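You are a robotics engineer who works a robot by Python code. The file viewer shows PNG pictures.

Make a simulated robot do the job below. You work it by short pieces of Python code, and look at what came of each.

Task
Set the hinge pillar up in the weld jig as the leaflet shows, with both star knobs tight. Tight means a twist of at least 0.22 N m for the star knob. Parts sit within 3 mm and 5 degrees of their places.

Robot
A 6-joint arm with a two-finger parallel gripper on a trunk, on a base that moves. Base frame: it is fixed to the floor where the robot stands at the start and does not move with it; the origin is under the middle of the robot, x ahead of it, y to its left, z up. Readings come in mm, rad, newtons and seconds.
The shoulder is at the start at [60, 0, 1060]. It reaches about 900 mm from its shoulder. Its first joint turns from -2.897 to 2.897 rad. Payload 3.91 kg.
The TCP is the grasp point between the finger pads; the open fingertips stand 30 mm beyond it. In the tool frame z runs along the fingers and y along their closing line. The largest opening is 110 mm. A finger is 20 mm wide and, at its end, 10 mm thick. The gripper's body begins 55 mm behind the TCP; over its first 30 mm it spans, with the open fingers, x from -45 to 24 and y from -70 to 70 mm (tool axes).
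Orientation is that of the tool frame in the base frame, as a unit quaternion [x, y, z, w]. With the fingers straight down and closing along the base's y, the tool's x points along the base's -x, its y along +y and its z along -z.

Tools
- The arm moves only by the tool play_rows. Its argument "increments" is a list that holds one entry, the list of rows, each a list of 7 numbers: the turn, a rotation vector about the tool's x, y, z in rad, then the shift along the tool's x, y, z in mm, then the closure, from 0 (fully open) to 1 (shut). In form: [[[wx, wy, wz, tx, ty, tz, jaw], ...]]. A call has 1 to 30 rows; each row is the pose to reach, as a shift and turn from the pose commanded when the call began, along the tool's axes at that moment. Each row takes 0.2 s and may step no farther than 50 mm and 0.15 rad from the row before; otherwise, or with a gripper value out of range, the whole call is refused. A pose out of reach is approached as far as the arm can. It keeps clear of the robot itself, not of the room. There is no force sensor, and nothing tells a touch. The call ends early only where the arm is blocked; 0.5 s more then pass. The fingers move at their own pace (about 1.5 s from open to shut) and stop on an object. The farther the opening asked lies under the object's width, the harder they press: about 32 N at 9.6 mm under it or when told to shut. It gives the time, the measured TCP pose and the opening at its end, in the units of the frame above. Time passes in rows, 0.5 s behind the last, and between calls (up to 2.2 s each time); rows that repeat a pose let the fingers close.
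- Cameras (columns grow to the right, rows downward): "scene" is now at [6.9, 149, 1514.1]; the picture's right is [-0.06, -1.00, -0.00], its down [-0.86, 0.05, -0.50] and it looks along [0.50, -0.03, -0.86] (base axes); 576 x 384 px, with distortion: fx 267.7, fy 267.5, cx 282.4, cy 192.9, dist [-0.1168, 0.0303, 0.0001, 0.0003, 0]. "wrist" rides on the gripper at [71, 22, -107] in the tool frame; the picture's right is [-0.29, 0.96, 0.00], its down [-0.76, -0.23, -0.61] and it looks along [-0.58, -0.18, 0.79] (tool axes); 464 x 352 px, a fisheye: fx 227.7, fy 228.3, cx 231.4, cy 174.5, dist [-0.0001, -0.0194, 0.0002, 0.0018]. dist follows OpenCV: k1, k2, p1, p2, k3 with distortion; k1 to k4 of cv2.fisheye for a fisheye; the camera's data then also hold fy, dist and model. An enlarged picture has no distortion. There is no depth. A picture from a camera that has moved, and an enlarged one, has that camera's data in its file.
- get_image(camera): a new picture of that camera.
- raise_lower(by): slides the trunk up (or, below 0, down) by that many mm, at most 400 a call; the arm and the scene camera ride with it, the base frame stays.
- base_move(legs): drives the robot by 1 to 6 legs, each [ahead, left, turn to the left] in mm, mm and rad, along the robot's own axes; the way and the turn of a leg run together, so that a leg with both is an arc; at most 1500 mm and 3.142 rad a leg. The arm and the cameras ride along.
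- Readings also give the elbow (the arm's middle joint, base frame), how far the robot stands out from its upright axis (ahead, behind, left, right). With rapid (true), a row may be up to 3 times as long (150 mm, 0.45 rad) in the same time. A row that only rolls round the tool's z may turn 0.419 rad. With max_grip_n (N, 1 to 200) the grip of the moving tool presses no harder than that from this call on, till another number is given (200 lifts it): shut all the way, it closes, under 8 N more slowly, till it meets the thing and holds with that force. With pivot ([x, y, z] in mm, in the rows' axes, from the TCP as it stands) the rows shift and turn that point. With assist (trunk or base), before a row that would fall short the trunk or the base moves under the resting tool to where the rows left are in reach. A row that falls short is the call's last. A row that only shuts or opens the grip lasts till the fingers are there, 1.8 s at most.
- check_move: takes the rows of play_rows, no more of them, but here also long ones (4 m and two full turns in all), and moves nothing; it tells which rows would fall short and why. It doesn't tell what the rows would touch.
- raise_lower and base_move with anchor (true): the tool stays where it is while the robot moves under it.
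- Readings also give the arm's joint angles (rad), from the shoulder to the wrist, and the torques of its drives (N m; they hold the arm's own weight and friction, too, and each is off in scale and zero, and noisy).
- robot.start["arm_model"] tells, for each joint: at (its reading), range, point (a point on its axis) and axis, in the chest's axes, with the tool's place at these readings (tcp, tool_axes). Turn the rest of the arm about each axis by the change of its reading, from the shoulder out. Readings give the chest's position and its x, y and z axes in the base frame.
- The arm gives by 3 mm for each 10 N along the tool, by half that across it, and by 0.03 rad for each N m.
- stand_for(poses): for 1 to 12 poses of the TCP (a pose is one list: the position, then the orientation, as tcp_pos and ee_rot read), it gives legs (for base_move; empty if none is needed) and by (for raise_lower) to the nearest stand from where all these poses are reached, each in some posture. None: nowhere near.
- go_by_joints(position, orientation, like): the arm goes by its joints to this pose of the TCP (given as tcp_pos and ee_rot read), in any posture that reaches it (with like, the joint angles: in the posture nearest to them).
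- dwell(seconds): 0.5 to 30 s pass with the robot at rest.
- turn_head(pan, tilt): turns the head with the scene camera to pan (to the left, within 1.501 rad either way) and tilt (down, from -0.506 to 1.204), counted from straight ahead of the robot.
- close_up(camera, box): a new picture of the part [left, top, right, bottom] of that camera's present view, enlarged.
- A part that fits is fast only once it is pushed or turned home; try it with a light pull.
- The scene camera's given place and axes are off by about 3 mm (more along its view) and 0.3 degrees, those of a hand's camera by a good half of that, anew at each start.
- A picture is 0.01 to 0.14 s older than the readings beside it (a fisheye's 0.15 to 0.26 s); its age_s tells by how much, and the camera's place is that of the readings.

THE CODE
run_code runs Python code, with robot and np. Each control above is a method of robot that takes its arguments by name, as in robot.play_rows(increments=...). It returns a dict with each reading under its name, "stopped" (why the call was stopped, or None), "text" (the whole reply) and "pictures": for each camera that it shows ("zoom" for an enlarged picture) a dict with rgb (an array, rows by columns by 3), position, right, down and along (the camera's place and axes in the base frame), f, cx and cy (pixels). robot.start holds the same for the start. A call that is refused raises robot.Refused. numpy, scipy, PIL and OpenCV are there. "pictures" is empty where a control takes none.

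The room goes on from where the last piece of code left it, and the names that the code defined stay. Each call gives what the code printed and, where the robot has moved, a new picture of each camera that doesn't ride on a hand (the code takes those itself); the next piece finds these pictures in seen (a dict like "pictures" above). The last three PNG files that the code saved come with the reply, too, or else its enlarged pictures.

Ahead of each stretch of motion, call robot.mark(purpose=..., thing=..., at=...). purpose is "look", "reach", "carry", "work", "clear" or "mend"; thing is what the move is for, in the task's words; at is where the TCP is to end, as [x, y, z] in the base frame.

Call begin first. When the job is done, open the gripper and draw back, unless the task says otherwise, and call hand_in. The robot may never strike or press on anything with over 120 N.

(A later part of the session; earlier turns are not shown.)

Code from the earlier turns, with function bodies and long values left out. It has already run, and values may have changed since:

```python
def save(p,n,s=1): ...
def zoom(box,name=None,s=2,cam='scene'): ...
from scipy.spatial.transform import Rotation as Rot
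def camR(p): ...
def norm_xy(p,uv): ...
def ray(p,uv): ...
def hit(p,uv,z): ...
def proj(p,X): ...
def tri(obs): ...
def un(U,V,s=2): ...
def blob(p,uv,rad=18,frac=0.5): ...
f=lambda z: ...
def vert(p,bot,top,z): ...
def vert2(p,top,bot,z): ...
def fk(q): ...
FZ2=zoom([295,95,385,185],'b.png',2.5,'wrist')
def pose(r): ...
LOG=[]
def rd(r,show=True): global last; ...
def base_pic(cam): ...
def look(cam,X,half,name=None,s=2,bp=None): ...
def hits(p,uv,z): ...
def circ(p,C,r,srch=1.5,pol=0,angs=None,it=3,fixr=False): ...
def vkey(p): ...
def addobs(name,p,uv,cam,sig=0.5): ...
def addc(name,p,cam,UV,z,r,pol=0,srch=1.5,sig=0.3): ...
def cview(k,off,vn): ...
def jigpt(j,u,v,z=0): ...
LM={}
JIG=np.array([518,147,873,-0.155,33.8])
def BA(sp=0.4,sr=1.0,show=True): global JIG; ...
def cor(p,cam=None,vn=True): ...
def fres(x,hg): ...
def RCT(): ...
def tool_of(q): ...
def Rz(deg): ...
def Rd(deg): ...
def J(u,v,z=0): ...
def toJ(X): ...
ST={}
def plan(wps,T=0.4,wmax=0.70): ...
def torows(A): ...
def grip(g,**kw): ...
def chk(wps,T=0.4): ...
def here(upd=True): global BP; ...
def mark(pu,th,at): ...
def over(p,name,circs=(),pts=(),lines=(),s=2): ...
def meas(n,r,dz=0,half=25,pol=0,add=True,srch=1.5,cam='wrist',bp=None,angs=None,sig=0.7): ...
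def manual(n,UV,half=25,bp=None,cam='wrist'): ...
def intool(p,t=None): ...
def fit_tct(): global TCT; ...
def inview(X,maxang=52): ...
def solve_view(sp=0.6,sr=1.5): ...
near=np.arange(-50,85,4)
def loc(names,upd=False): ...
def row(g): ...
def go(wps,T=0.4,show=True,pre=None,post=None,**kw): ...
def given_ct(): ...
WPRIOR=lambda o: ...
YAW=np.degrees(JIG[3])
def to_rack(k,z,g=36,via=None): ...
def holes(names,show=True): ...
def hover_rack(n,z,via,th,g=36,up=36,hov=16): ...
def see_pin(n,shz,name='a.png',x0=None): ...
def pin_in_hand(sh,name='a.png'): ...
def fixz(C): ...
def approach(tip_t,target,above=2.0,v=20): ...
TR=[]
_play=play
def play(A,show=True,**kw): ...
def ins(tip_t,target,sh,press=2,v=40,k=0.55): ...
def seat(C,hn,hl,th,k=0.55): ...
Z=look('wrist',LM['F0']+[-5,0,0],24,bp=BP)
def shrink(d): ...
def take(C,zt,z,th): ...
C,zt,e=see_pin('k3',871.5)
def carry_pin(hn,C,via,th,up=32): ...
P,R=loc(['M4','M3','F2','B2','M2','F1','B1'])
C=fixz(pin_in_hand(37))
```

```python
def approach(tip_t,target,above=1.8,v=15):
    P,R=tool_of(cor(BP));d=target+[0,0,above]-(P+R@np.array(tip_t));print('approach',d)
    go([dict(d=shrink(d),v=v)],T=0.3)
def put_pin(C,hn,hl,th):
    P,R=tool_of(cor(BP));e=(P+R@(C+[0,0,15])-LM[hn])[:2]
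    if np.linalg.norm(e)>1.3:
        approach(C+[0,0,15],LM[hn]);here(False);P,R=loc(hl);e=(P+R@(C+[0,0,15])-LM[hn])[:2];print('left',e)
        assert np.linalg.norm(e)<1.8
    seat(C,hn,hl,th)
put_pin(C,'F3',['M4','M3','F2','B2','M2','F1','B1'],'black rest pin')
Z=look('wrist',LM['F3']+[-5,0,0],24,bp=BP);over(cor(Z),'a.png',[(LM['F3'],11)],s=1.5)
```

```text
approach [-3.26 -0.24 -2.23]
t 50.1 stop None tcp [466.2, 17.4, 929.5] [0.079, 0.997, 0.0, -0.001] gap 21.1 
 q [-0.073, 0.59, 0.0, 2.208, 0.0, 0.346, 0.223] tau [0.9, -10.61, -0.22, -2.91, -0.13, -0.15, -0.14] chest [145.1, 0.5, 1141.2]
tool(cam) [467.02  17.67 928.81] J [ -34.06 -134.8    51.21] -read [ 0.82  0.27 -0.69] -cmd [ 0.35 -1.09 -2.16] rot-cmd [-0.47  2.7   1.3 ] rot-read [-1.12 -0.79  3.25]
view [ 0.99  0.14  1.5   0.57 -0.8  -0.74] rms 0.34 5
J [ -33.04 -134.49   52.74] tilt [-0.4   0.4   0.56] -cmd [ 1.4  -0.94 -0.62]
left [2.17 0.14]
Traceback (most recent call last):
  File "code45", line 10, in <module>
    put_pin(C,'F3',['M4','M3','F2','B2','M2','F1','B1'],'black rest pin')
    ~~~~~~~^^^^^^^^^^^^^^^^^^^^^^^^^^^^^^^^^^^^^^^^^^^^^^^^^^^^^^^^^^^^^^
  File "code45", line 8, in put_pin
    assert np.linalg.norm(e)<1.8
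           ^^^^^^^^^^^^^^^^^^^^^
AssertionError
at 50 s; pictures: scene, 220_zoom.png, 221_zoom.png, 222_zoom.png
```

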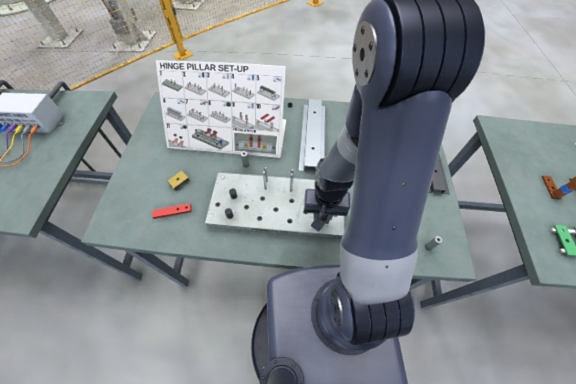

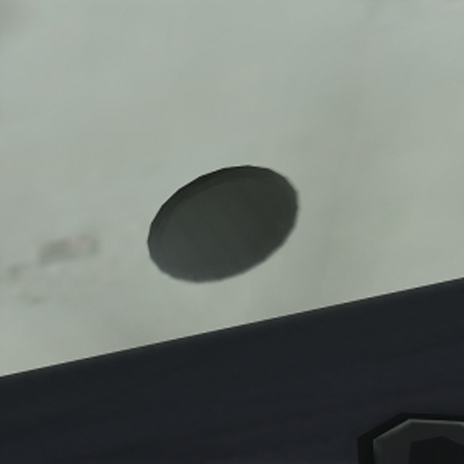

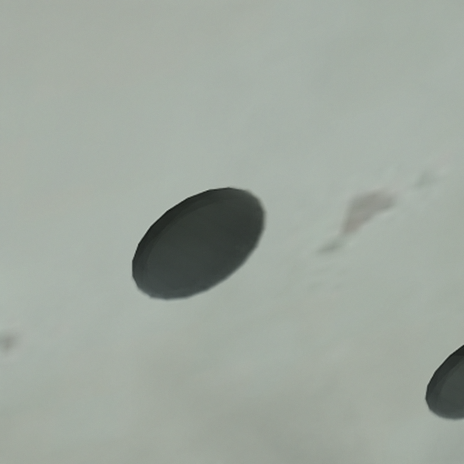

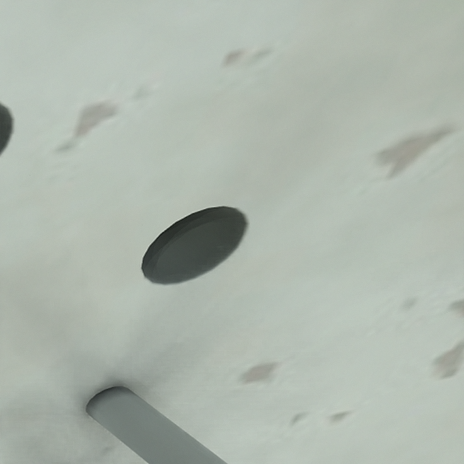

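```python
def seat(C,hn,hl,th,k=0.85):
    sh=C[2];mark('work',th,LM[hn]+[0,0,sh])
    P,R=tool_of(cor(BP));tip=P+R@(C+[0,0,15]);d=LM[hn]-tip;print('lateral',d)
    if np.linalg.norm(d[:2])>0.9:
        go([dict(d=[d[0]*k,d[1]*k,min(0,d[2]+1.0)],v=12),dict(d=[0,0,-6],v=20)],T=0.3)
        here(False);P,R=loc(hl);tip=P+R@(C+[0,0,15]);print('tip',toJ(tip));assert toJ(tip)[2]<-2.8
        d=LM[hn]-tip;d[:2]=0
    dz=LM[hn][2]+sh-2.5-P[2]
    go([dict(d=[d[0]*.7,d[1]*.7,-2],v=20),dict(d=[0,0,dz+2],v=35)],T=0.3)
    here(False);P,R=loc(hl);e=toJ(P+R@C);print('foot',e);ok=abs(e[2])<1.6
    print('seated' if ok else 'NOT SEATED');assert ok
seat(C,'F3',['M4','M3','F2','B2','M2','F1','B1'],'black rest pin')
Z=look('wrist',LM['F3']+[-5,0,0],24,bp=BP);over(cor(Z),'a.png',[(LM['F3'],11)],s=1.5)
```

```text
lateral [-2.17 -0.14 -1.4 ]
t 51.2 stop None tcp [465.3, 17.2, 922.3] [0.079, 0.997, -0.001, 0.0] gap 21.1 
 q [-0.073, 0.613, 0.0, 2.215, 0.002, 0.312, 0.222] tau [0.57, -10.33, -0.07, -2.05, -0.22, 0.22, -0.16] chest [145.3, 0.5, 1141.2]
tool(cam) [466.13  17.81 924.02] J [ -34.96 -134.79   46.42] -read [0.83 0.61 1.72] -cmd [ 1.3  -0.82 -0.54] rot-cmd [0.59 0.45 0.29] rot-read [ 2.09 -1.2   2.24]
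view [-0.48 -0.24  0.18 -0.41  0.09  0.46] rms 0.18 5
J [ -35.39 -135.11   46.61] tilt [-0.31 -0.96  0.74] -cmd [ 0.83 -1.07 -0.35]
tip [ -34.15 -135.14   -4.73]
t 52.1 stop None tcp [465.4, 17.3, 913.9] [0.078, 0.997, 0.0, 0.0] gap 21.1 
 q [-0.072, 0.648, 0.0, 2.213, 0.007, 0.281, 0.215] tau [1.51, -8.1, -0.14, -1.09, -0.17, 0.39, -0.22] chest [145.0, 0.6, 1141.4]
tool(cam) [465.89  17.44 915.42] J [ -35.14 -135.2    37.82] -read [0.49 0.14 1.52] -cmd [ 1.07 -1.2   3.63] rot-cmd [ 1.64 -0.05  0.51] rot-read [ 1.14 -1.55  0.46]
view [-0.24 -0.03 -0.82 -0.97  0.57  0.15] rms 0.27 4
J [ -35.42 -135.36   36.99] tilt [ 0.17 -0.97  0.66] -cmd [ 0.77 -1.32  2.79]
foot [ -34.19 -135.36    0.65]
seated
at 52 s; pictures: scene, a.png
```

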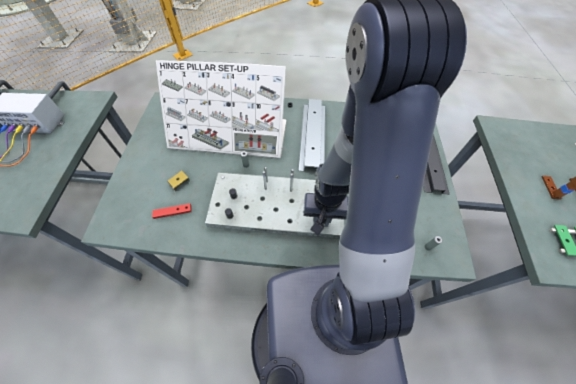

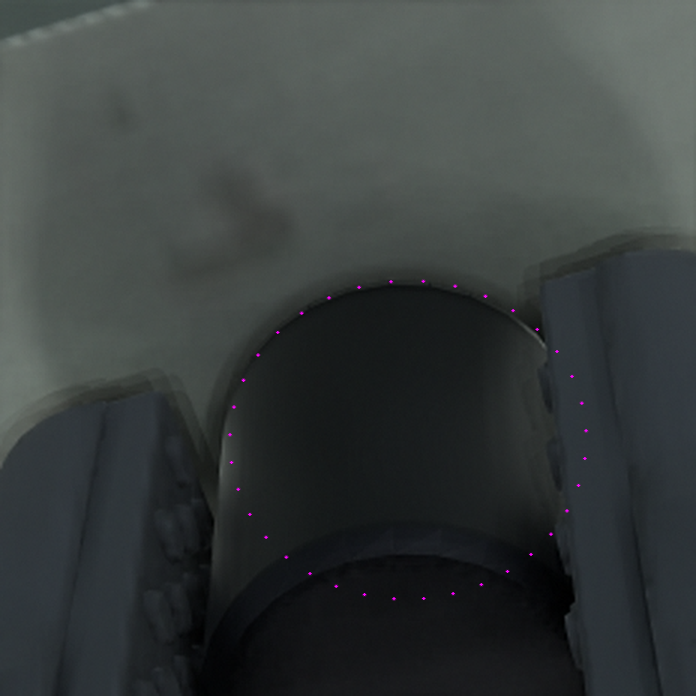

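```python
q=intool(FZ2)
for u in [(235,318),(340,315),(470,445),(597,452),(700,540),(830,655),(1000,800),(1105,893),(1150,895)]:
    o,d=ray(q,un(*u,2.5));X=o+d*(9.5-o[0])/d[0];print(X-[0,55,0])
s=BA(sp=0.9,sr=1.2);fit_tct();YAW=np.degrees(JIG[3])
for n in ('y0','y1','b0','b1'):print(n,LM[n],toJ(LM[n]))
```

```text
[ 9.5   4.87 31.  ]
[ 9.5  10.37 27.13]
[ 9.5  10.27  6.07]
[ 9.5  15.27  1.71]
[ 9.5  15.4  -9.44]
[  9.5   15.39 -21.54]
[  9.5   15.57 -34.06]
[  9.5   15.55 -40.75]
[  9.5   16.75 -41.38]
rms 0.3221577578897038 bad []
off {'scene': array([ 2.14, -3.62, -2.2 ,  1.67, -1.29, -0.1 ]), 'wrist': array([-1.46, -1.35,  0.27, -1.72,  2.36, -0.99])} 
jig [521.33 145.38 877.54  -0.16  34.  ] -8.931821362585913
[  72.74   20.62 -106.22    0.77    9.91] [-0.7   0.32  0.55 -0.06  0.27  0.79 -0.44 -0.6   0.15  0.02  0.13  0.3  -0.01 -0.67]
y0 [ 658.67 -265.94  957.56] [ 199.54 -385.     80.03]
y1 [ 651.19 -315.45  957.51] [ 199.83 -435.07   79.97]
b0 [ 674.27 -167.15  931.64] [ 199.6  -284.99   54.1 ]
b1 [ 666.32 -216.49  931.61] [ 199.41 -334.97   54.07]
at 52 s; pictures: none, as the robot has not moved
```

```python
def hover_rack(n,z,via,th,g=36,up=36,hov=14,top=1003):
    k=LM[n];kj=toJ(k);mark('reach',th,[k[0],k[1],z])
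    go([dict(d=[0,0,up],v=120)]+via+[dict(p=J(kj[0]-14,kj[1]+3,top-877.5),R=Rd(YAW)),dict(p=[k[0],k[1],top-25],v=150),dict(p=[k[0],k[1],z+hov],v=100)],pre=g)
ST['bp']=np.array([-0.3,-1.5,-1.2])
hover_rack('y0',917.5,[dict(p=J(-15,-165,105))],'yellow locating pin')
C,zt,e=see_pin('y0',871.5);save(BP,'b.png',2)
```

```text
t 56.8 stop None tcp [660.3, -262.5, 931.3] [0.078, 0.997, 0.0, -0.001] gap 36.1 
 q [0.52, 0.972, 0.0, 1.279, 0.002, 0.89, -0.37] tau [0.49, -19.52, -0.13, -6.56, -0.11, -0.02, -0.2] chest [145.7, -1.2, 1141.0]
tool(cam) [ 660.17 -264.17  932.33] J [ 200.74 -383.02   54.8 ] -read [-0.13 -1.67  1.03] -cmd [ 1.19  0.27 -0.37] rot-cmd [ 2.52  0.81 -0.2 ] rot-read [ 1.87 -2.68  0.05]
foot [ 1.41 -1.72 60.39] e 0.10 zt 931.8914401272476
at 57 s; pictures: scene, a.png, b.png
```

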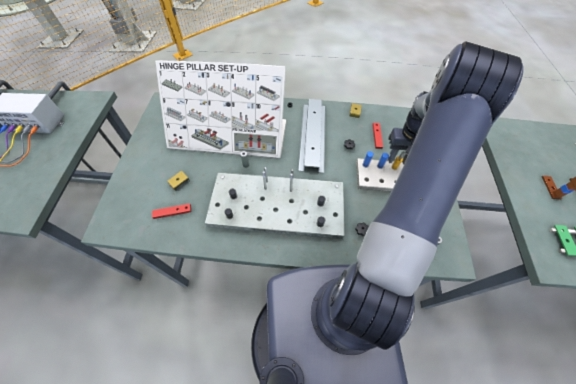

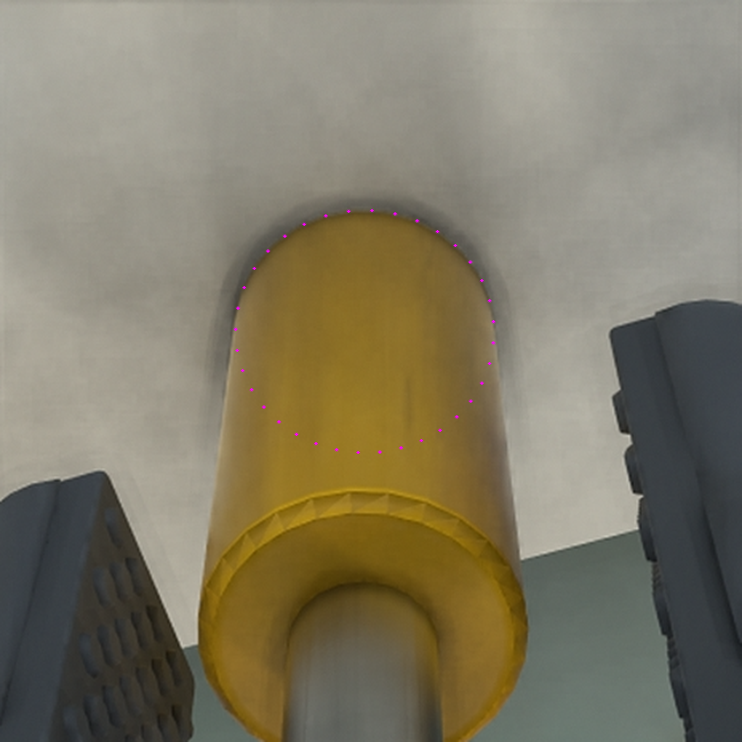

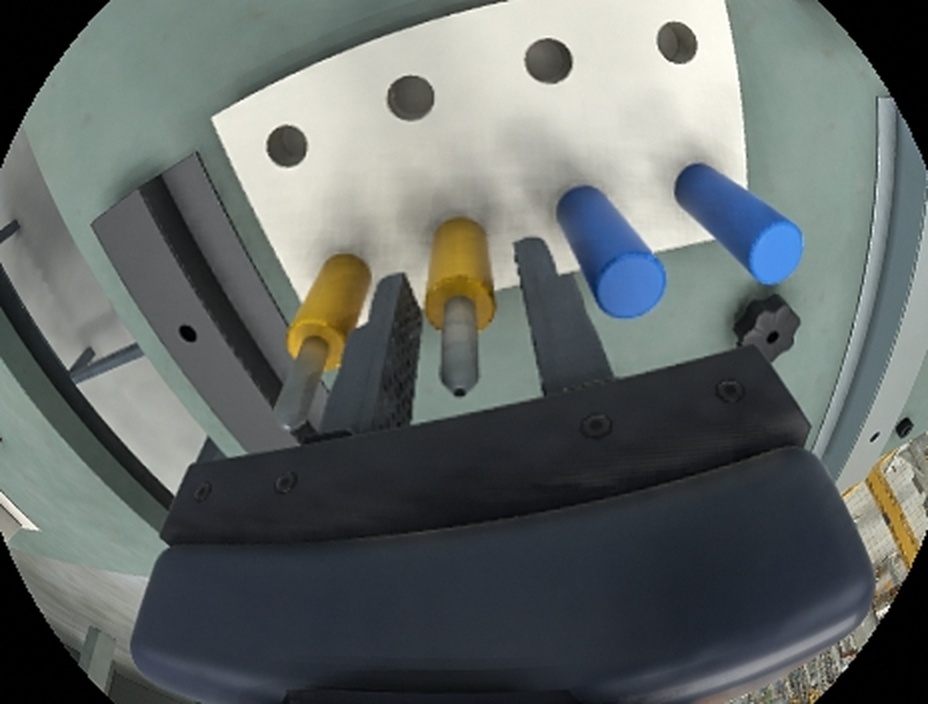

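```python
def shrink(d):
    d=np.array(d,float);d[:2]*=0.85;return d
def foot(sh,x0=(0,0),srch=2.5):
    P,R=tool_of(cor(BP));q=intool(look('wrist',P+R@[0,0,sh],34,bp=BP))
    C,r,e=circ(q,[*x0,sh],11,srch,1,angs=near,fixr=True);print('foot',C,'e %.2f'%e)
    return np.array([C[0],0,sh]) if e<0.15 and abs(C[1])<0.6 else np.array([0,0,sh])
take(C,zt,917.5,'yellow locating pin');assert 19<last['finger_gap']<23
here(False);C=foot(46)
ST['bp']=np.array([0.2,-0.8,-1.2])
carry_pin('M1',C,[dict(p=J(150,-370,112),R=Rd(YAW)),dict(p=J(20,-140,116)),dict(p=J(2,70,112))],'yellow locating pin')
here(False);P,R=loc(['M0','F1','B1','M2','F2','B2','M3'])
C=fixz(pin_in_hand(46));print(C,toJ(P+R@(C+[0,0,15])))
```

```text
t 58.4 stop None tcp [658.6, -266.9, 915.6] [0.077, 0.997, 0.001, -0.002] gap 21.5 
 q [0.525, 1.0, 0.0, 1.281, 0.0, 0.864, -0.375] tau [0.97, -20.13, -0.09, -6.24, -0.12, -0.06, -0.15] chest [145.7, -1.2, 1141.0]
tool(cam) [ 658.7  -267.36  915.93] J [ 199.78 -386.4    38.39] -read [ 0.1  -0.46  0.33] -cmd [ 1.14 -1.66 -2.38] rot-cmd [ 3.79  3.2  -0.58] rot-read [ 0.98 -2.13 -2.32]
foot [-0.32 -0.49 46.  ] e 0.66
t 63.3 stop None tcp [535.7, 234.9, 943.4] [0.077, 0.997, 0.0, -0.002] gap 21.6 
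 q [-0.621, 0.733, 0.0, 1.747, 0.005, 0.661, 0.768] tau [1.11, -15.5, 0.1, -5.49, -0.09, -0.09, -0.2] chest [146.5, 0.5, 1141.8]
tool(cam) [534.14 234.09 944.07] J [-1.12 89.63 66.53] -read [-1.56 -0.81  0.67] -cmd [-0.97 -0.99 -0.67] rot-cmd [ 1.38  3.84 -0.42] rot-read [ 0.56 -1.65 -2.15]
view [ 0.87  0.28 -0.55  0.47 -0.37 -0.04] rms 0.15 6
J [-0.28 90.09 65.99] tilt [ 1.35  1.97 -0.45] -cmd [-0.06 -0.66 -1.21]
shoulder [-1.35 -0.21 46.  ] e 0.02 spigot [-1.17 -0.17 59.5 ] e 0.02
[-0.66 -0.02 44.59] [ 0.26 90.14  6.4 ]
at 63 s; pictures: scene, a.png
```

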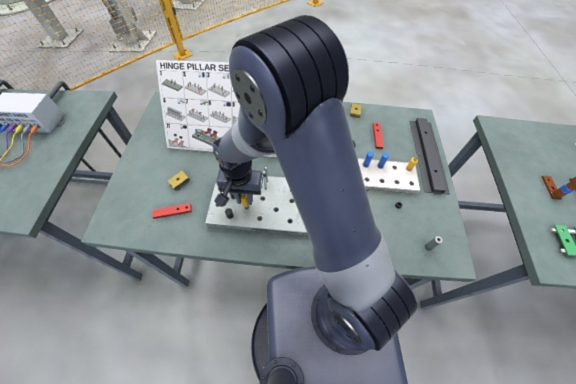

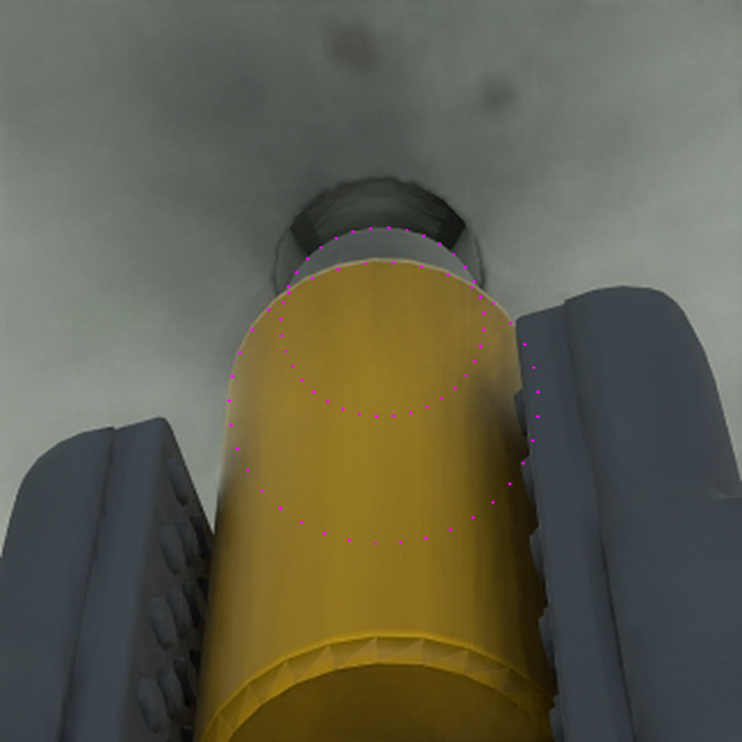

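```python
seat(C,'M1',['M0','F1','B1','M2','F2','B2','M3'],'yellow locating pin')
ST['bp']=np.array([0.3,-1.0,-1.2])
hover_rack('y1',917.5,[dict(p=J(8,40,140)),dict(p=J(40,-120,140))],'yellow locating pin',up=84)
C,zt,e=see_pin('y1',871.5)
```

```text
lateral [-0.28 -0.1  -6.4 ]
t 64.8 stop None tcp [533.4, 233.5, 921.9] [0.077, 0.997, 0.0, -0.002] gap 21.6 
 q [-0.621, 0.787, 0.0, 1.747, 0.005, 0.611, 0.768] tau [1.12, -12.91, 0.03, -4.69, -0.34, -0.3, -0.15] chest [146.1, 0.5, 1142.0]
tool(cam) [534.56 234.17 923.19] J [-0.72 89.77 45.65] -read [1.16 0.67 1.29] -cmd [-0.35 -0.84  2.35] rot-cmd [ 1.2   3.64 -0.44] rot-read [ 0.39 -1.85 -2.17]
view [ 0.08 -0.24 -0.68  0.43  0.61  0.17] rms 0.24 6
J [-0.67 89.6  44.92] tilt [ 1.14  2.75 -0.27] -cmd [-0.34 -1.02  1.62]
foot [-0.14 89.61  0.33]
seated
t 70.7 stop None tcp [649.8, -313.8, 931.4] [0.077, 0.997, 0.0, -0.003] gap 36.4 
 q [0.607, 1.009, 0.0, 1.199, -0.002, 0.935, -0.456] tau [0.8, -20.8, -0.14, -6.69, -0.13, -0.13, -0.15] chest [145.1, -0.9, 1141.5]
tool(cam) [ 649.69 -313.76  931.86] J [ 198.09 -433.64   54.33] -read [-0.11  0.04  0.46] -cmd [-1.2   0.69 -0.84] rot-cmd [ 2.09  5.02 -0.85] rot-read [ 1.12 -2.46 -2.59]
foot [-1.1  -0.4  60.26] e 0.03 zt 931.7636728045991
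at 71 s; pictures: scene, a.png
```

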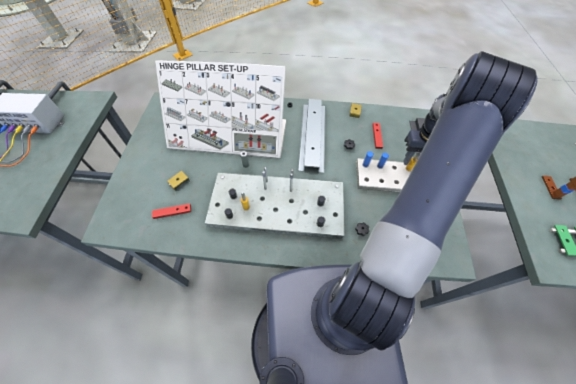

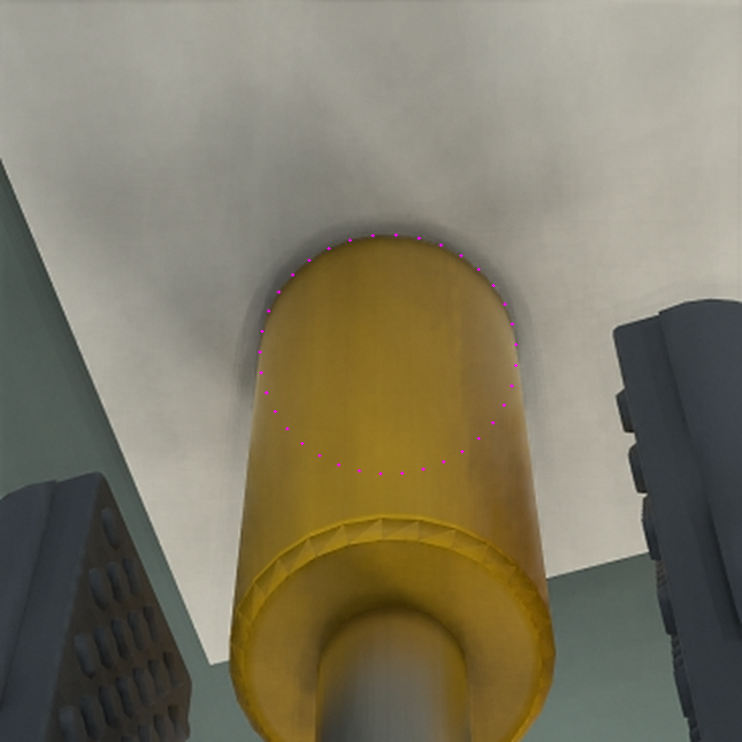

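```python
take(C,zt,917.5,'yellow locating pin');assert 19<last['finger_gap']<23
here(False);C=foot(46)
ST['bp']=np.array([0,-0.6,-0.8]);ST['bR']=Rot.from_rotvec([0.0015,0.004,-0.0004]).as_matrix()
carry_pin('M3',C,[dict(p=J(150,-410,112),R=Rd(YAW)),dict(p=J(8,-112,112))],'yellow locating pin')
here(False);P,R=loc(['M4','F1','B1','M2','F2','B2'])
C=fixz(pin_in_hand(46));print(C,toJ(P+R@(C+[0,0,15])))
```

```text
t 72.3 stop None tcp [651.5, -315.0, 916.7] [0.078, 0.997, 0.002, 0.0] gap 21.7 
 q [0.609, 1.038, 0.0, 1.194, 0.002, 0.909, -0.461] tau [0.97, -20.66, -0.05, -6.75, -0.14, -0.1, -0.21] chest [145.1, -1.0, 1141.5]
tool(cam) [ 650.33 -315.36  917.5 ] J [ 198.97 -435.12   39.96] -read [-1.17 -0.36  0.8 ] -cmd [-1.43 -0.44 -0.93] rot-cmd [1.27 0.4  0.41] rot-read [-3.21 -0.79  0.67]
foot [ 0.77  0.71 46.  ] e 0.21
t 76.5 stop None tcp [507.5, 56.6, 942.5] [0.078, 0.997, 0.001, 0.0] gap 21.6 
 q [-0.192, 0.592, 0.0, 2.07, 0.002, 0.48, 0.34] tau [1.28, -11.83, -0.11, -4.53, -0.16, 0.03, -0.23] chest [144.9, 0.5, 1142.0]
tool(cam) [507.49  57.11 943.89] J [  0.03 -89.34  66.35] -read [-0.01  0.51  1.39] -cmd [ 0.14  0.04 -0.45] rot-cmd [ 2.29  3.14 -0.39] rot-read [-1.21 -0.71  0.27]
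view [-0.21 -0.22 -0.06  0.55  0.18  0.26] rms 0.17 6
J [ -0.17 -89.52  66.26] tilt [ 1.34 -0.68  0.27] -cmd [-0.09 -0.1  -0.54]
shoulder [ 0.13 -0.1  46.  ] e 0.02 spigot [ 0.4  -0.07 59.5 ] e 0.01
[ 0.42 -0.02 45.4 ] [ -0.56 -89.45   5.86]
at 77 s; pictures: scene, a.png
```

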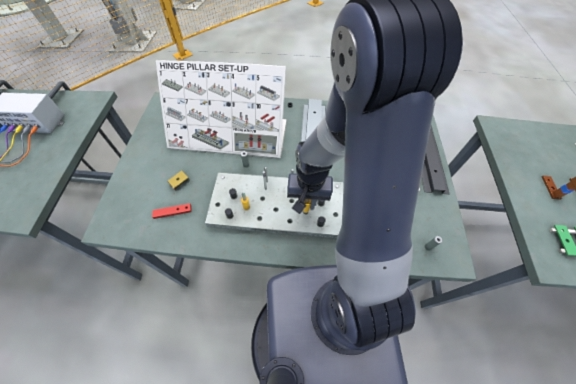

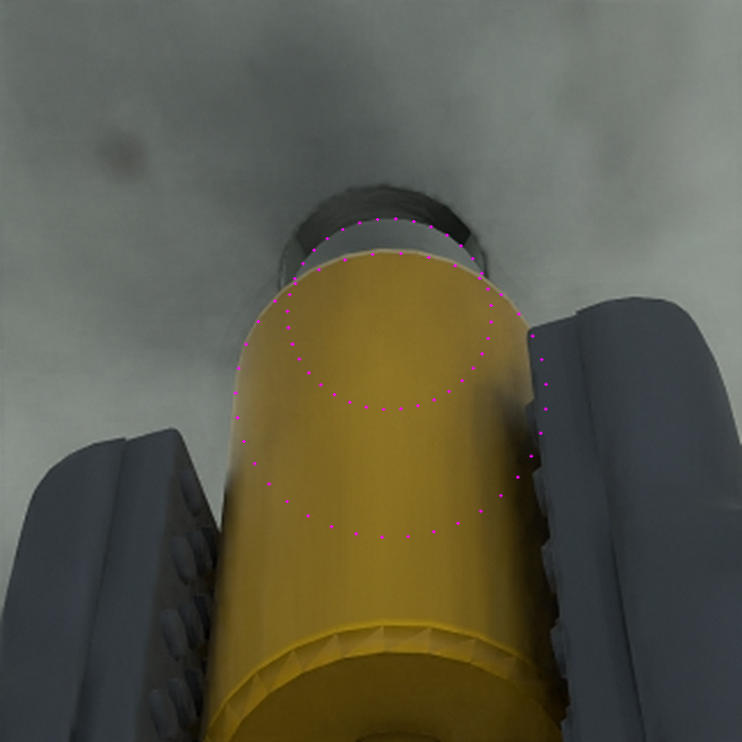

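```python
seat(C,'M3',['M4','F1','B1','M2','F2','B2'],'yellow locating pin')
ST['bp']=np.array([-0.4,-0.2,-0.8])
hover_rack('b0',923.5,[dict(p=J(30,-140,138))],'blue end stop',up=84,top=990)
C,zt,e=see_pin('b0',871.5)
```

```text
lateral [ 0.46 -0.63 -5.86]
t 77.9 stop None tcp [505.7, 56.5, 923.4] [0.078, 0.997, 0.002, 0.001] gap 21.4 
 q [-0.188, 0.66, 0.0, 2.068, 0.003, 0.41, 0.337] tau [1.87, -9.33, -0.18, -3.36, -0.22, -0.19, -0.3] chest [144.5, 0.6, 1142.3]
tool(cam) [506.84  56.59 922.75] J [ -0.53 -89.96  45.21] -read [ 1.14  0.09 -0.65] -cmd [-0.84 -0.03  1.77] rot-cmd [2.61 1.99 0.28] rot-read [-2.72  0.29  0.93]
view [ 0.52 -0.73  0.59  1.15 -0.89 -0.8 ] rms 0.26 6
J [  0.15 -90.53  45.83] tilt [ 2.26 -2.91 -0.12] -cmd [-0.26 -0.7   2.38]
foot [ -0.15 -90.42   0.43]
seated
t 82.1 stop None tcp [674.6, -168.7, 936.2] [0.078, 0.997, 0.001, 0.0] gap 36.4 
 q [0.339, 0.908, 0.0, 1.398, 0.002, 0.836, -0.188] tau [0.61, -19.0, -0.16, -6.07, -0.18, -0.08, -0.16] chest [146.2, 0.5, 1142.8]
tool(cam) [ 674.99 -167.94  936.79] J [ 200.44 -285.66   59.25] -read [0.39 0.76 0.59] -cmd [ 0.32 -0.99 -1.51] rot-cmd [ 0.97  2.2  -0.52] rot-read [-2.53 -1.64  0.14]
foot [ 0.65  1.89 65.08] e 0.04 zt 936.5776217890029
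at 82 s; pictures: scene, a.png
```

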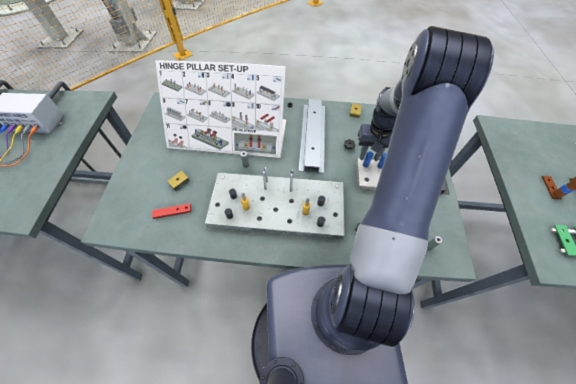

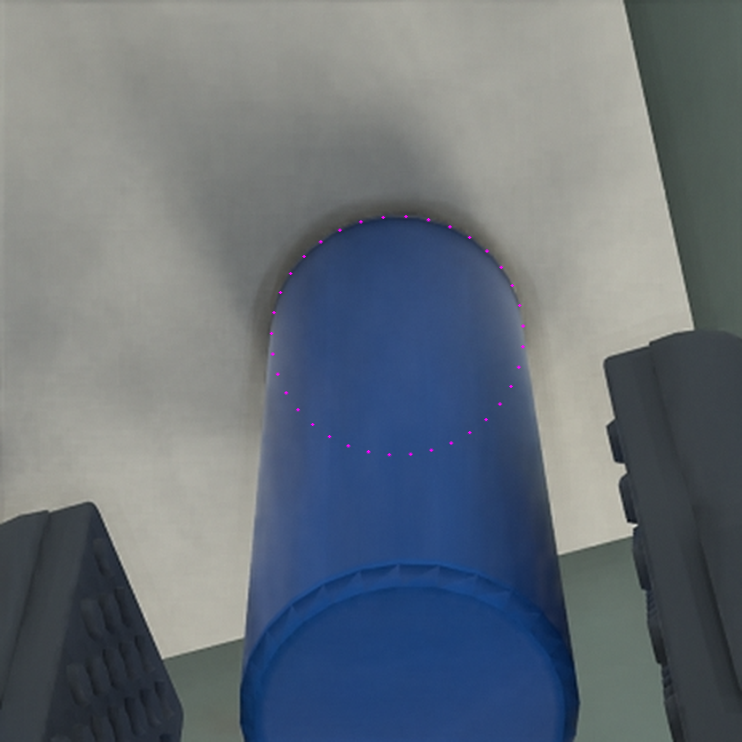

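```python
take(C,zt,923.5,'blue end stop');assert 19<last['finger_gap']<23
here(False);C=foot(52)
ST['bp']=np.array([0,-0.3,-1.0]);ST['bR']=Rot.from_rotvec([0.0015,0.0025,-0.0004]).as_matrix()
carry_pin('M0',C,[dict(p=J(140,-150,178),R=Rd(YAW)),dict(p=J(20,130,178)),dict(p=J(1,177,135))],'blue end stop')
here(False);P,R=loc(['F1','B1','M2','F2','B2'])
C=fixz(pin_in_hand(52));print(C,toJ(P+R@(C+[0,0,15])));save(BP,'b.png',2)
```

```text
t 83.7 stop None tcp [674.2, -167.0, 923.3] [0.078, 0.997, 0.001, -0.001] gap 21.5 
 q [0.335, 0.932, 0.0, 1.403, 0.0, 0.808, -0.185] tau [0.77, -18.69, -0.06, -6.24, -0.11, -0.07, -0.18] chest [146.2, 0.5, 1142.8]
tool(cam) [ 673.97 -166.01  923.56] J [ 199.14 -283.91   46.02] -read [-0.23  0.99  0.26] -cmd [-0.4  -0.74 -1.67] rot-cmd [1.65 5.37 0.25] rot-read [-1.99 -0.47  0.91]
foot [-1.05  0.06 52.  ] e 0.04
t 88.4 stop None tcp [548.8, 323.8, 949.1] [0.078, 0.997, 0.001, 0.0] gap 21.5 
 q [-0.761, 0.834, 0.0, 1.501, 0.002, 0.806, 0.911] tau [0.83, -18.56, -0.01, -6.69, -0.09, -0.02, -0.2] chest [144.9, 1.7, 1142.2]
tool(cam) [549.2  323.96 949.69] J [ -0.2  180.75  72.16] -read [0.4  0.16 0.59] -cmd [ 0.95  0.31 -0.84] rot-cmd [0.16 1.05 0.81] rot-read [-3.33 -1.3   1.47]
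view [-0.19 -0.08 -0.61  1.01  0.57 -1.17] rms 0.27 4
J [ -0.48 180.65  71.48] tilt [-0.33 -0.89  0.05] -cmd [ 0.66  0.25 -1.52]
shoulder [-1.13 -0.01 52.  ] e 0.02 spigot [-0.92  0.02 65.5 ] e 0.01
[-1.17 -0.01 52.07] [  0.75 180.62   4.41]
at 88 s; pictures: scene, a.png, b.png
```

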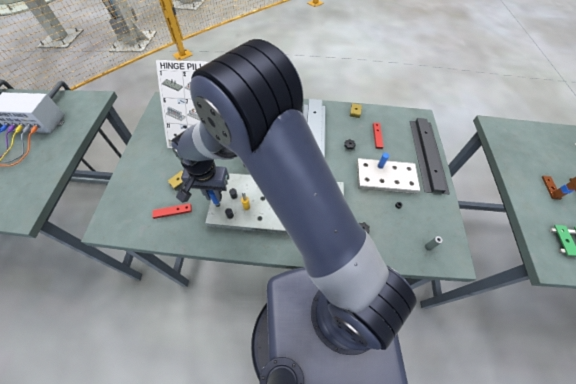

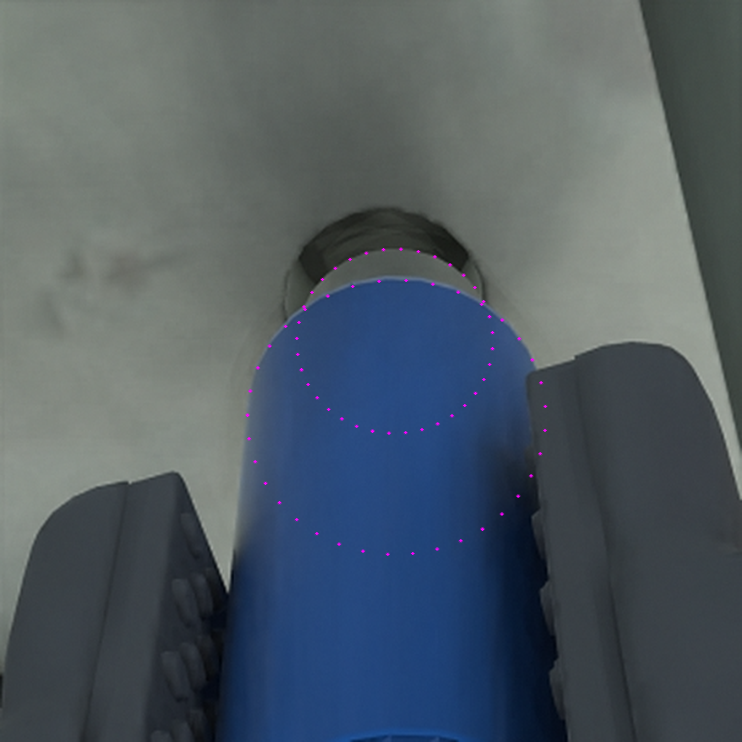

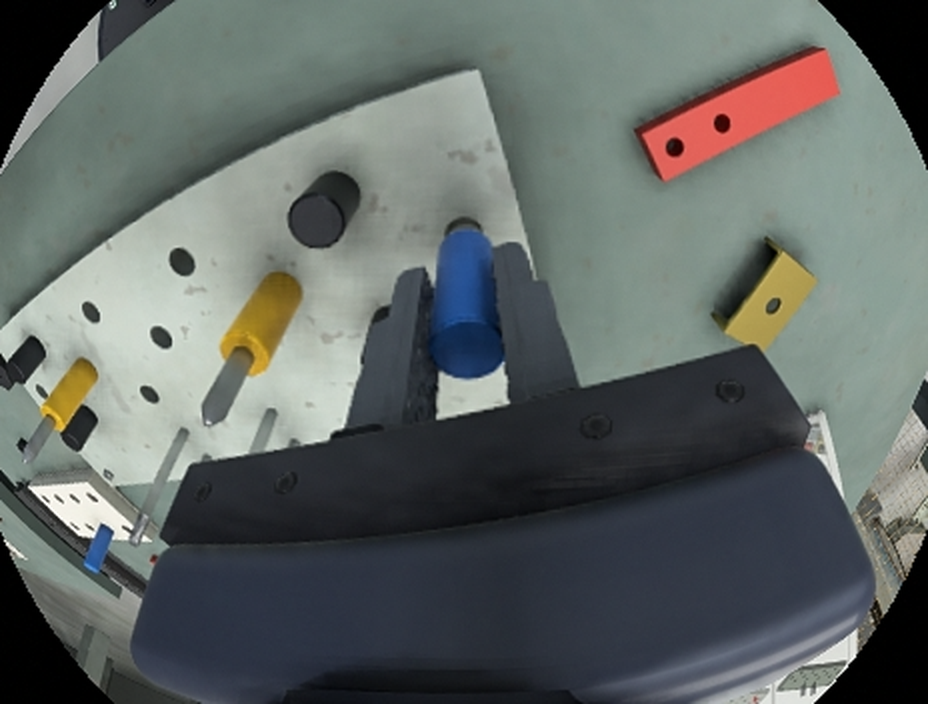

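```python
q1,c,r=meas('rL1',4.7,pol=1,srch=2.5);q2,c2,r2=meas('rL2',4.7,pol=1,srch=2.5)
q3,c3,r3=meas('brL',5.7,pol=1,srch=3,half=32);over(q3,'b.png',[(c3,r3)]);BRZ=q3
RLZ=look('wrist',(LM['rL1']+[-3,20,0]),60,'c.png',bp=BP)
Zh=cor(look('wrist',LM['M0'],22,bp=BP));print(circ(Zh,LM['M0'],8,0.8,1,angs=np.arange(115,200,4),fixr=True)[0]-LM['M0'])
seat(C,'M0',['F1','B1','M2','F2','B2'],'blue end stop')
Z=look('wrist',LM['M0']+[-5,0,0],24,bp=BP);over(cor(Z),'a.png',[(LM['M0'],11)],s=1.5)
```

```text
rL1 d [0.47 0.67 0.  ] r 4.76 e 0.04
rL2 d [0.49 0.4  0.  ] r 4.77 e 0.05
brL d [0.82 0.83 0.  ] r 5.74 e 0.05
[-0.18  0.11  0.  ]
lateral [-0.84 -0.5  -4.41]
t 89.6 stop None tcp [548.8, 322.7, 939.8] [0.077, 0.997, 0.003, 0.0] gap 21.5 
 q [-0.759, 0.848, 0.0, 1.511, 0.005, 0.777, 0.906] tau [1.0, -17.41, -0.11, -5.61, -0.4, 0.52, -0.14] chest [145.0, 1.9, 1142.2]
tool(cam) [547.36 323.87 939.38] J [ -2.   180.37  61.84] -read [-1.44  1.17 -0.42] -cmd [-0.18  0.63 -1.75] rot-cmd [ 6.32 -0.22 -1.51] rot-read [-1.16 -2.24 -2.86]
view [ 0.56 -1.32  1.23 -1.51 -0.44  1.05] rms 0.27 4
J [ -1.15 179.08  63.15] tilt [ 3.31 -3.15 -0.07] -cmd [ 0.46 -0.77 -0.44]
tip [  0.19 179.32  -3.92]
t 90.7 stop None tcp [548.8, 322.0, 929.3] [0.077, 0.997, 0.002, 0.001] gap 21.5 
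 q [-0.761, 0.873, 0.0, 1.508, 0.003, 0.756, 0.908] tau [1.61, -12.58, -0.13, -3.25, -0.35, 0.34, -0.18] chest [144.5, 1.6, 1142.4]
tool(cam) [547.73 322.93 930.31] J [ -1.48 179.5   52.77] -read [-1.07  0.93  1.01] -cmd [ 0.2  -0.3   2.76] rot-cmd [ 5.87 -0.43  0.18] rot-read [ 0.54 -0.63 -1.16]
view [ 0.19 -0.17 -0.31  0.46 -0.1  -0.56] rms 0.20 4
J [ -1.28 179.38  52.46] tilt [ 4.83 -3.04  0.01] -cmd [ 0.39 -0.46  2.44]
foot [  0.01 179.63   0.39]
seated
at 91 s; pictures: scene, b.png, c.png, a.png
```

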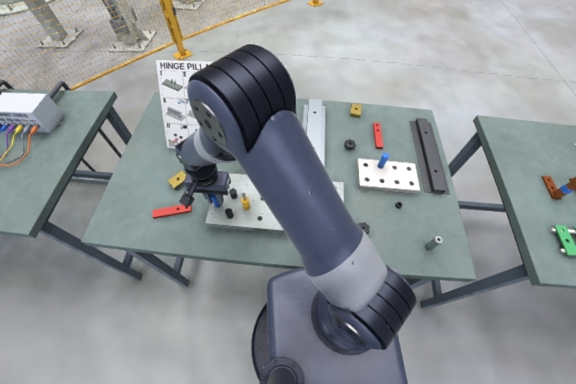

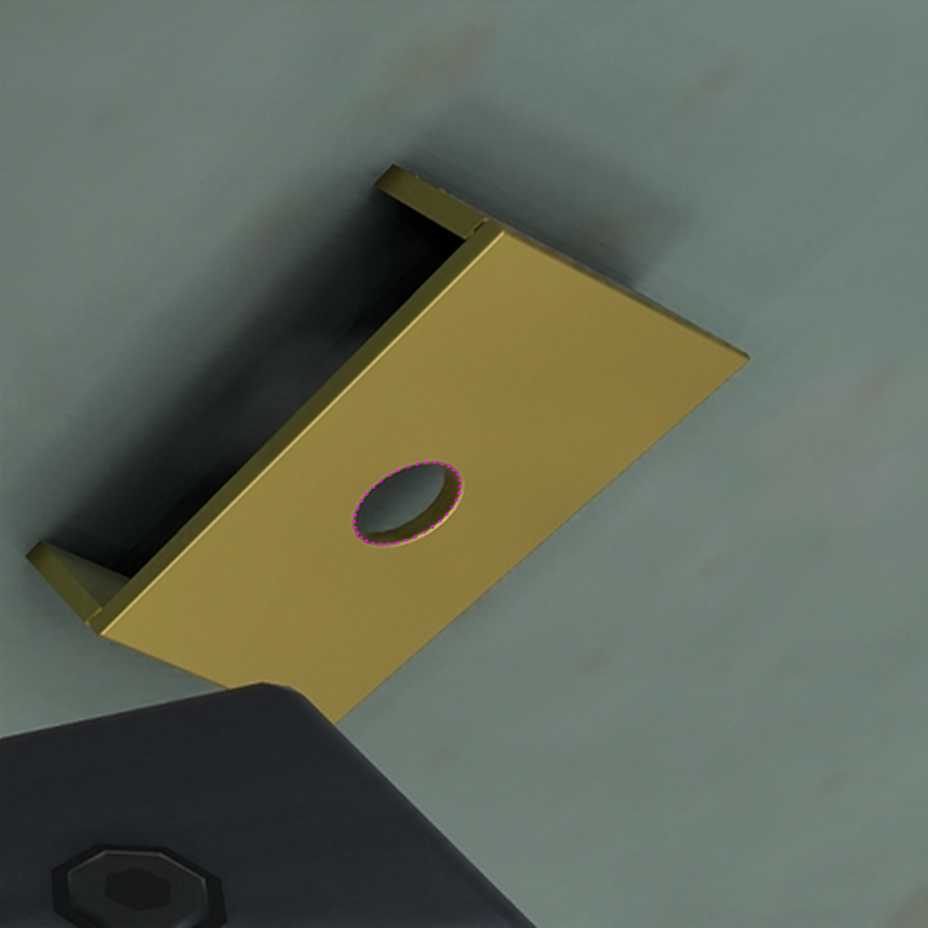

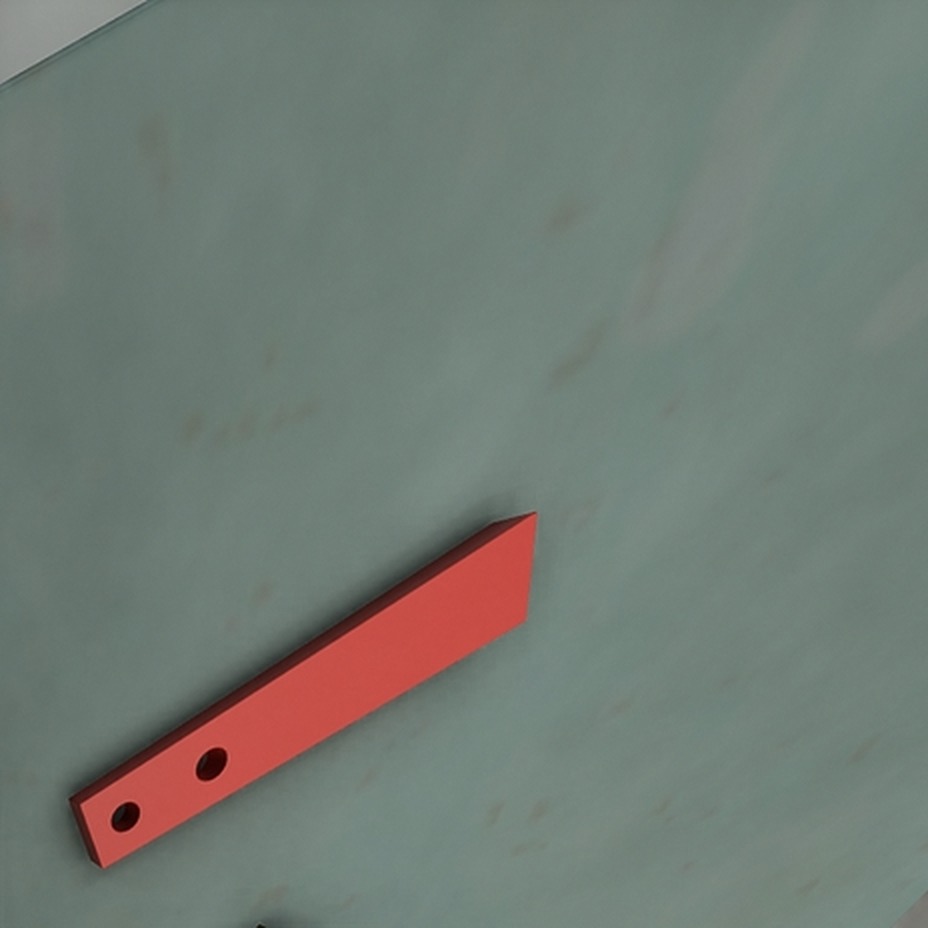

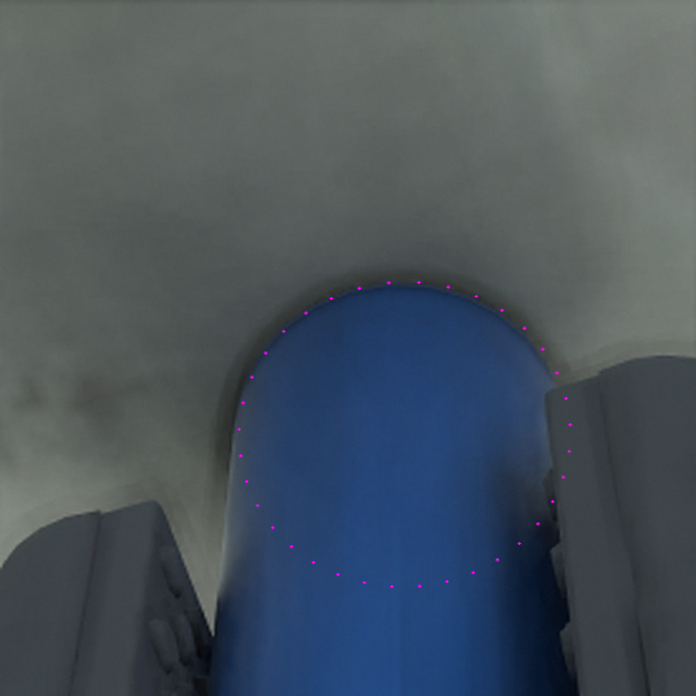

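```python
ST['bp']=np.array([-0.2,-0.7,-1.2])
hover_rack('b1',923.5,[dict(p=J(12,155,142)),dict(p=J(110,-100,142))],'blue end stop',up=55,top=992)
C,zt,e=see_pin('b1',871.5);assert e<0.15 and np.linalg.norm(C[:2])<4
q,c,r=meas('kn2',4.2,pol=1,srch=2.5,add=False)
take(C,zt,923.5,'blue end stop');assert 19<last['finger_gap']<23
here(False);C=foot(52)
ST['bp']=np.array([0,-0.3,-0.8])
carry_pin('M4',C,[dict(p=J(170,-310,108),R=Rd(YAW)),dict(p=J(14,-190,112))],'blue end stop')
here(False);P,R=loc(['F1','B1','M2','F2','B2'])
C=fixz(pin_in_hand(52));print(C,toJ(P+R@(C+[0,0,15])));save(BP,'b.png',2)
Zh=cor(look('wrist',LM['M4'],22,bp=BP));print(circ(Zh,LM['M4'],8,0.8,1,angs=np.arange(115,200,4),fixr=True)[0]-LM['M4'])
```

```text
t 95.9 stop None tcp [668.0, -218.2, 935.0] [0.078, 0.997, -0.002, 0.0] gap 36.3 
 q [0.433, 0.932, 0.0, 1.347, -0.003, 0.862, -0.281] tau [0.68, -18.66, -0.05, -6.35, -0.16, -0.14, -0.15] chest [146.4, -1.0, 1141.3]
tool(cam) [ 667.41 -217.58  937.09] J [ 200.66 -335.88   59.55] -read [-0.59  0.62  2.09] -cmd [ 0.9  -1.79 -1.61] rot-cmd [-1.31  1.87  0.99] rot-read [ 1.17 -0.94  1.65]
foot [ 1.87  2.31 64.7 ] e 0.03 zt 936.1981531468817
kn2 d [-1.2   1.24  0.  ] r 4.36 e 0.01
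t 97.5 stop None tcp [664.6, -215.7, 923.8] [0.078, 0.997, -0.002, -0.001] gap 21.4 
 q [0.429, 0.949, 0.0, 1.36, -0.003, 0.833, -0.278] tau [0.64, -19.29, -0.01, -5.99, -0.01, -0.02, -0.17] chest [146.4, -1.1, 1141.3]
tool(cam) [ 666.06 -214.12  925.03] J [ 198.79 -332.66   47.49] -read [1.46 1.58 1.23] -cmd [ 0.81 -0.5  -0.97] rot-cmd [-1.12  2.64 -1.31] rot-read [ 1.21 -2.17 -0.64]
foot [-1.24  0.03 52.  ] e 0.04
t 100.5 stop None tcp [493.5, -30.9, 948.5] [0.078, 0.997, -0.002, -0.001] gap 21.4 
 q [0.101, 0.55, 0.0, 2.126, -0.005, 0.468, 0.052] tau [0.34, -11.09, -0.05, -4.41, -0.09, -0.11, -0.15] chest [146.0, -0.5, 1141.3]
tool(cam) [492.33 -32.12 949.61] J [  -1.09 -179.85   72.08] -read [-1.17 -1.22  1.11] -cmd [ 0.17 -0.17 -0.72] rot-cmd [-0.05  2.34 -0.08] rot-read [ 2.28 -2.47  0.59]
view [ 0.21  0.06  0.   -0.04 -0.12 -0.34] rms 0.14 2
J [  -0.89 -179.78   72.09] tilt [-1.59 -0.29 -0.02] -cmd [ 0.38 -0.14 -0.71]
shoulder [-1.26 -0.09 52.  ] e 0.02 spigot [-1.08 -0.07 65.5 ] e 0.02
[-1.   -0.01 51.44] [   0.15 -179.9     5.65]
[-0.23  0.06  0.  ]
at 100 s; pictures: scene, a.png, b.png
```

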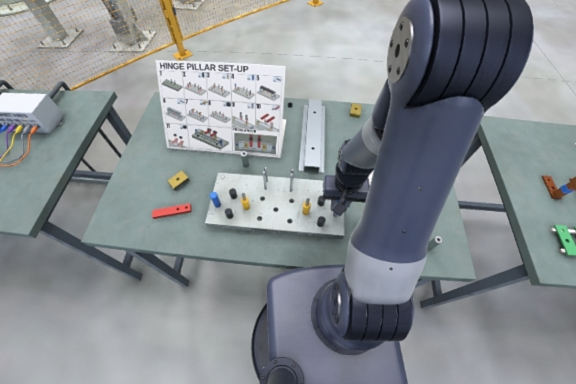

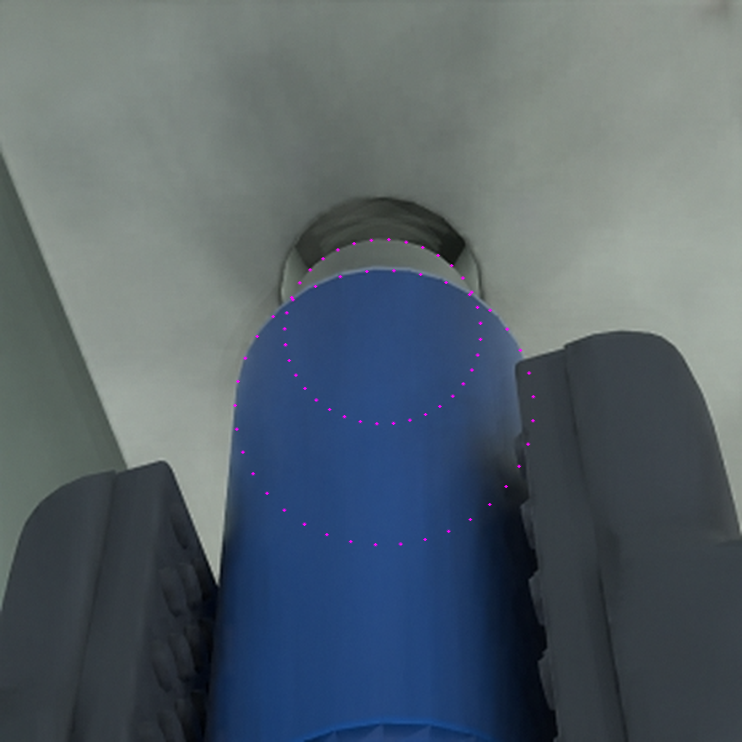

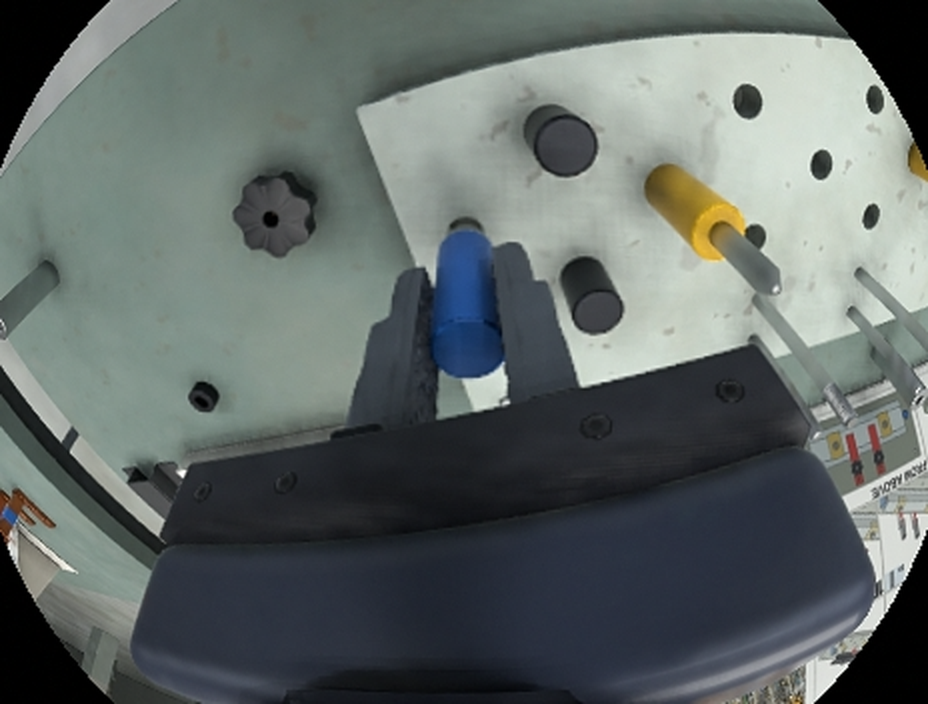

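```python
q,c,r=meas('kn1',4.36,pol=1,srch=2.5,half=28);over(q,'b.png',[(c,r)]);KZ=q
STZ=cor(look('wrist',LM['studR']-[0,0,12],22,'c.png',bp=BP))
seat(C,'M4',['F1','B1','M2','F2','B2'],'blue end stop')
Z=look('wrist',LM['M4']+[-5,0,0],24,bp=BP);over(cor(Z),'a.png',[(LM['M4'],11)],s=1.5)
s=BA(sp=0.9,sr=1.2);fit_tct();YAW=np.degrees(JIG[3])
for n in ('da1','da2','li1','li2','brL','brR','bu1','bu2','sp1','sp2','rL1','rL2','rR1','rR2','kn1','kn2','studL','studR','pinL','pinR'):print(n,LM[n],toJ(LM[n]))
```

```text
kn1 d [-0.27  0.35  0.  ] r 4.36 e 0.00
lateral [-0.16 -0.08 -5.65]
t 101.8 stop None tcp [492.0, -31.4, 930.0] [0.078, 0.997, 0.0, 0.0] gap 21.4 
 q [0.105, 0.616, 0.0, 2.128, 0.0, 0.398, 0.045] tau [0.14, -8.73, -0.26, -1.79, 0.01, -0.13, -0.2] chest [144.2, 1.3, 1142.1]
tool(cam) [492.26 -32.32 931.16] J [  -1.13 -180.05   53.62] -read [ 0.26 -0.92  1.16] -cmd [ 0.21 -0.31  3.97] rot-cmd [ 1.53 -0.62  0.41] rot-read [ 0.03 -3.12  1.07]
view [-0.07 -0.36 -0.26 -0.53  0.16 -0.08] rms 0.07 1
J [  -1.15 -180.48   53.37] tilt [-0.5  -2.96  0.73] -cmd [ 0.13 -0.74  3.71]
foot [   0.01 -180.5     1.93]
NOT SEATED
Traceback (most recent call last):
  File "code56", line 3, in <module>
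    seat(C,'M4',['F1','B1','M2','F2','B2'],'blue end stop')
    ~~~~^^^^^^^^^^^^^^^^^^^^^^^^^^^^^^^^^^^^^^^^^^^^^^^^^^^
  File "code46", line 11, in seat
    print('seated' if ok else 'NOT SEATED');assert ok
                                                   ^^
AssertionError
at 102 s; pictures: scene, b.png, c.png
```

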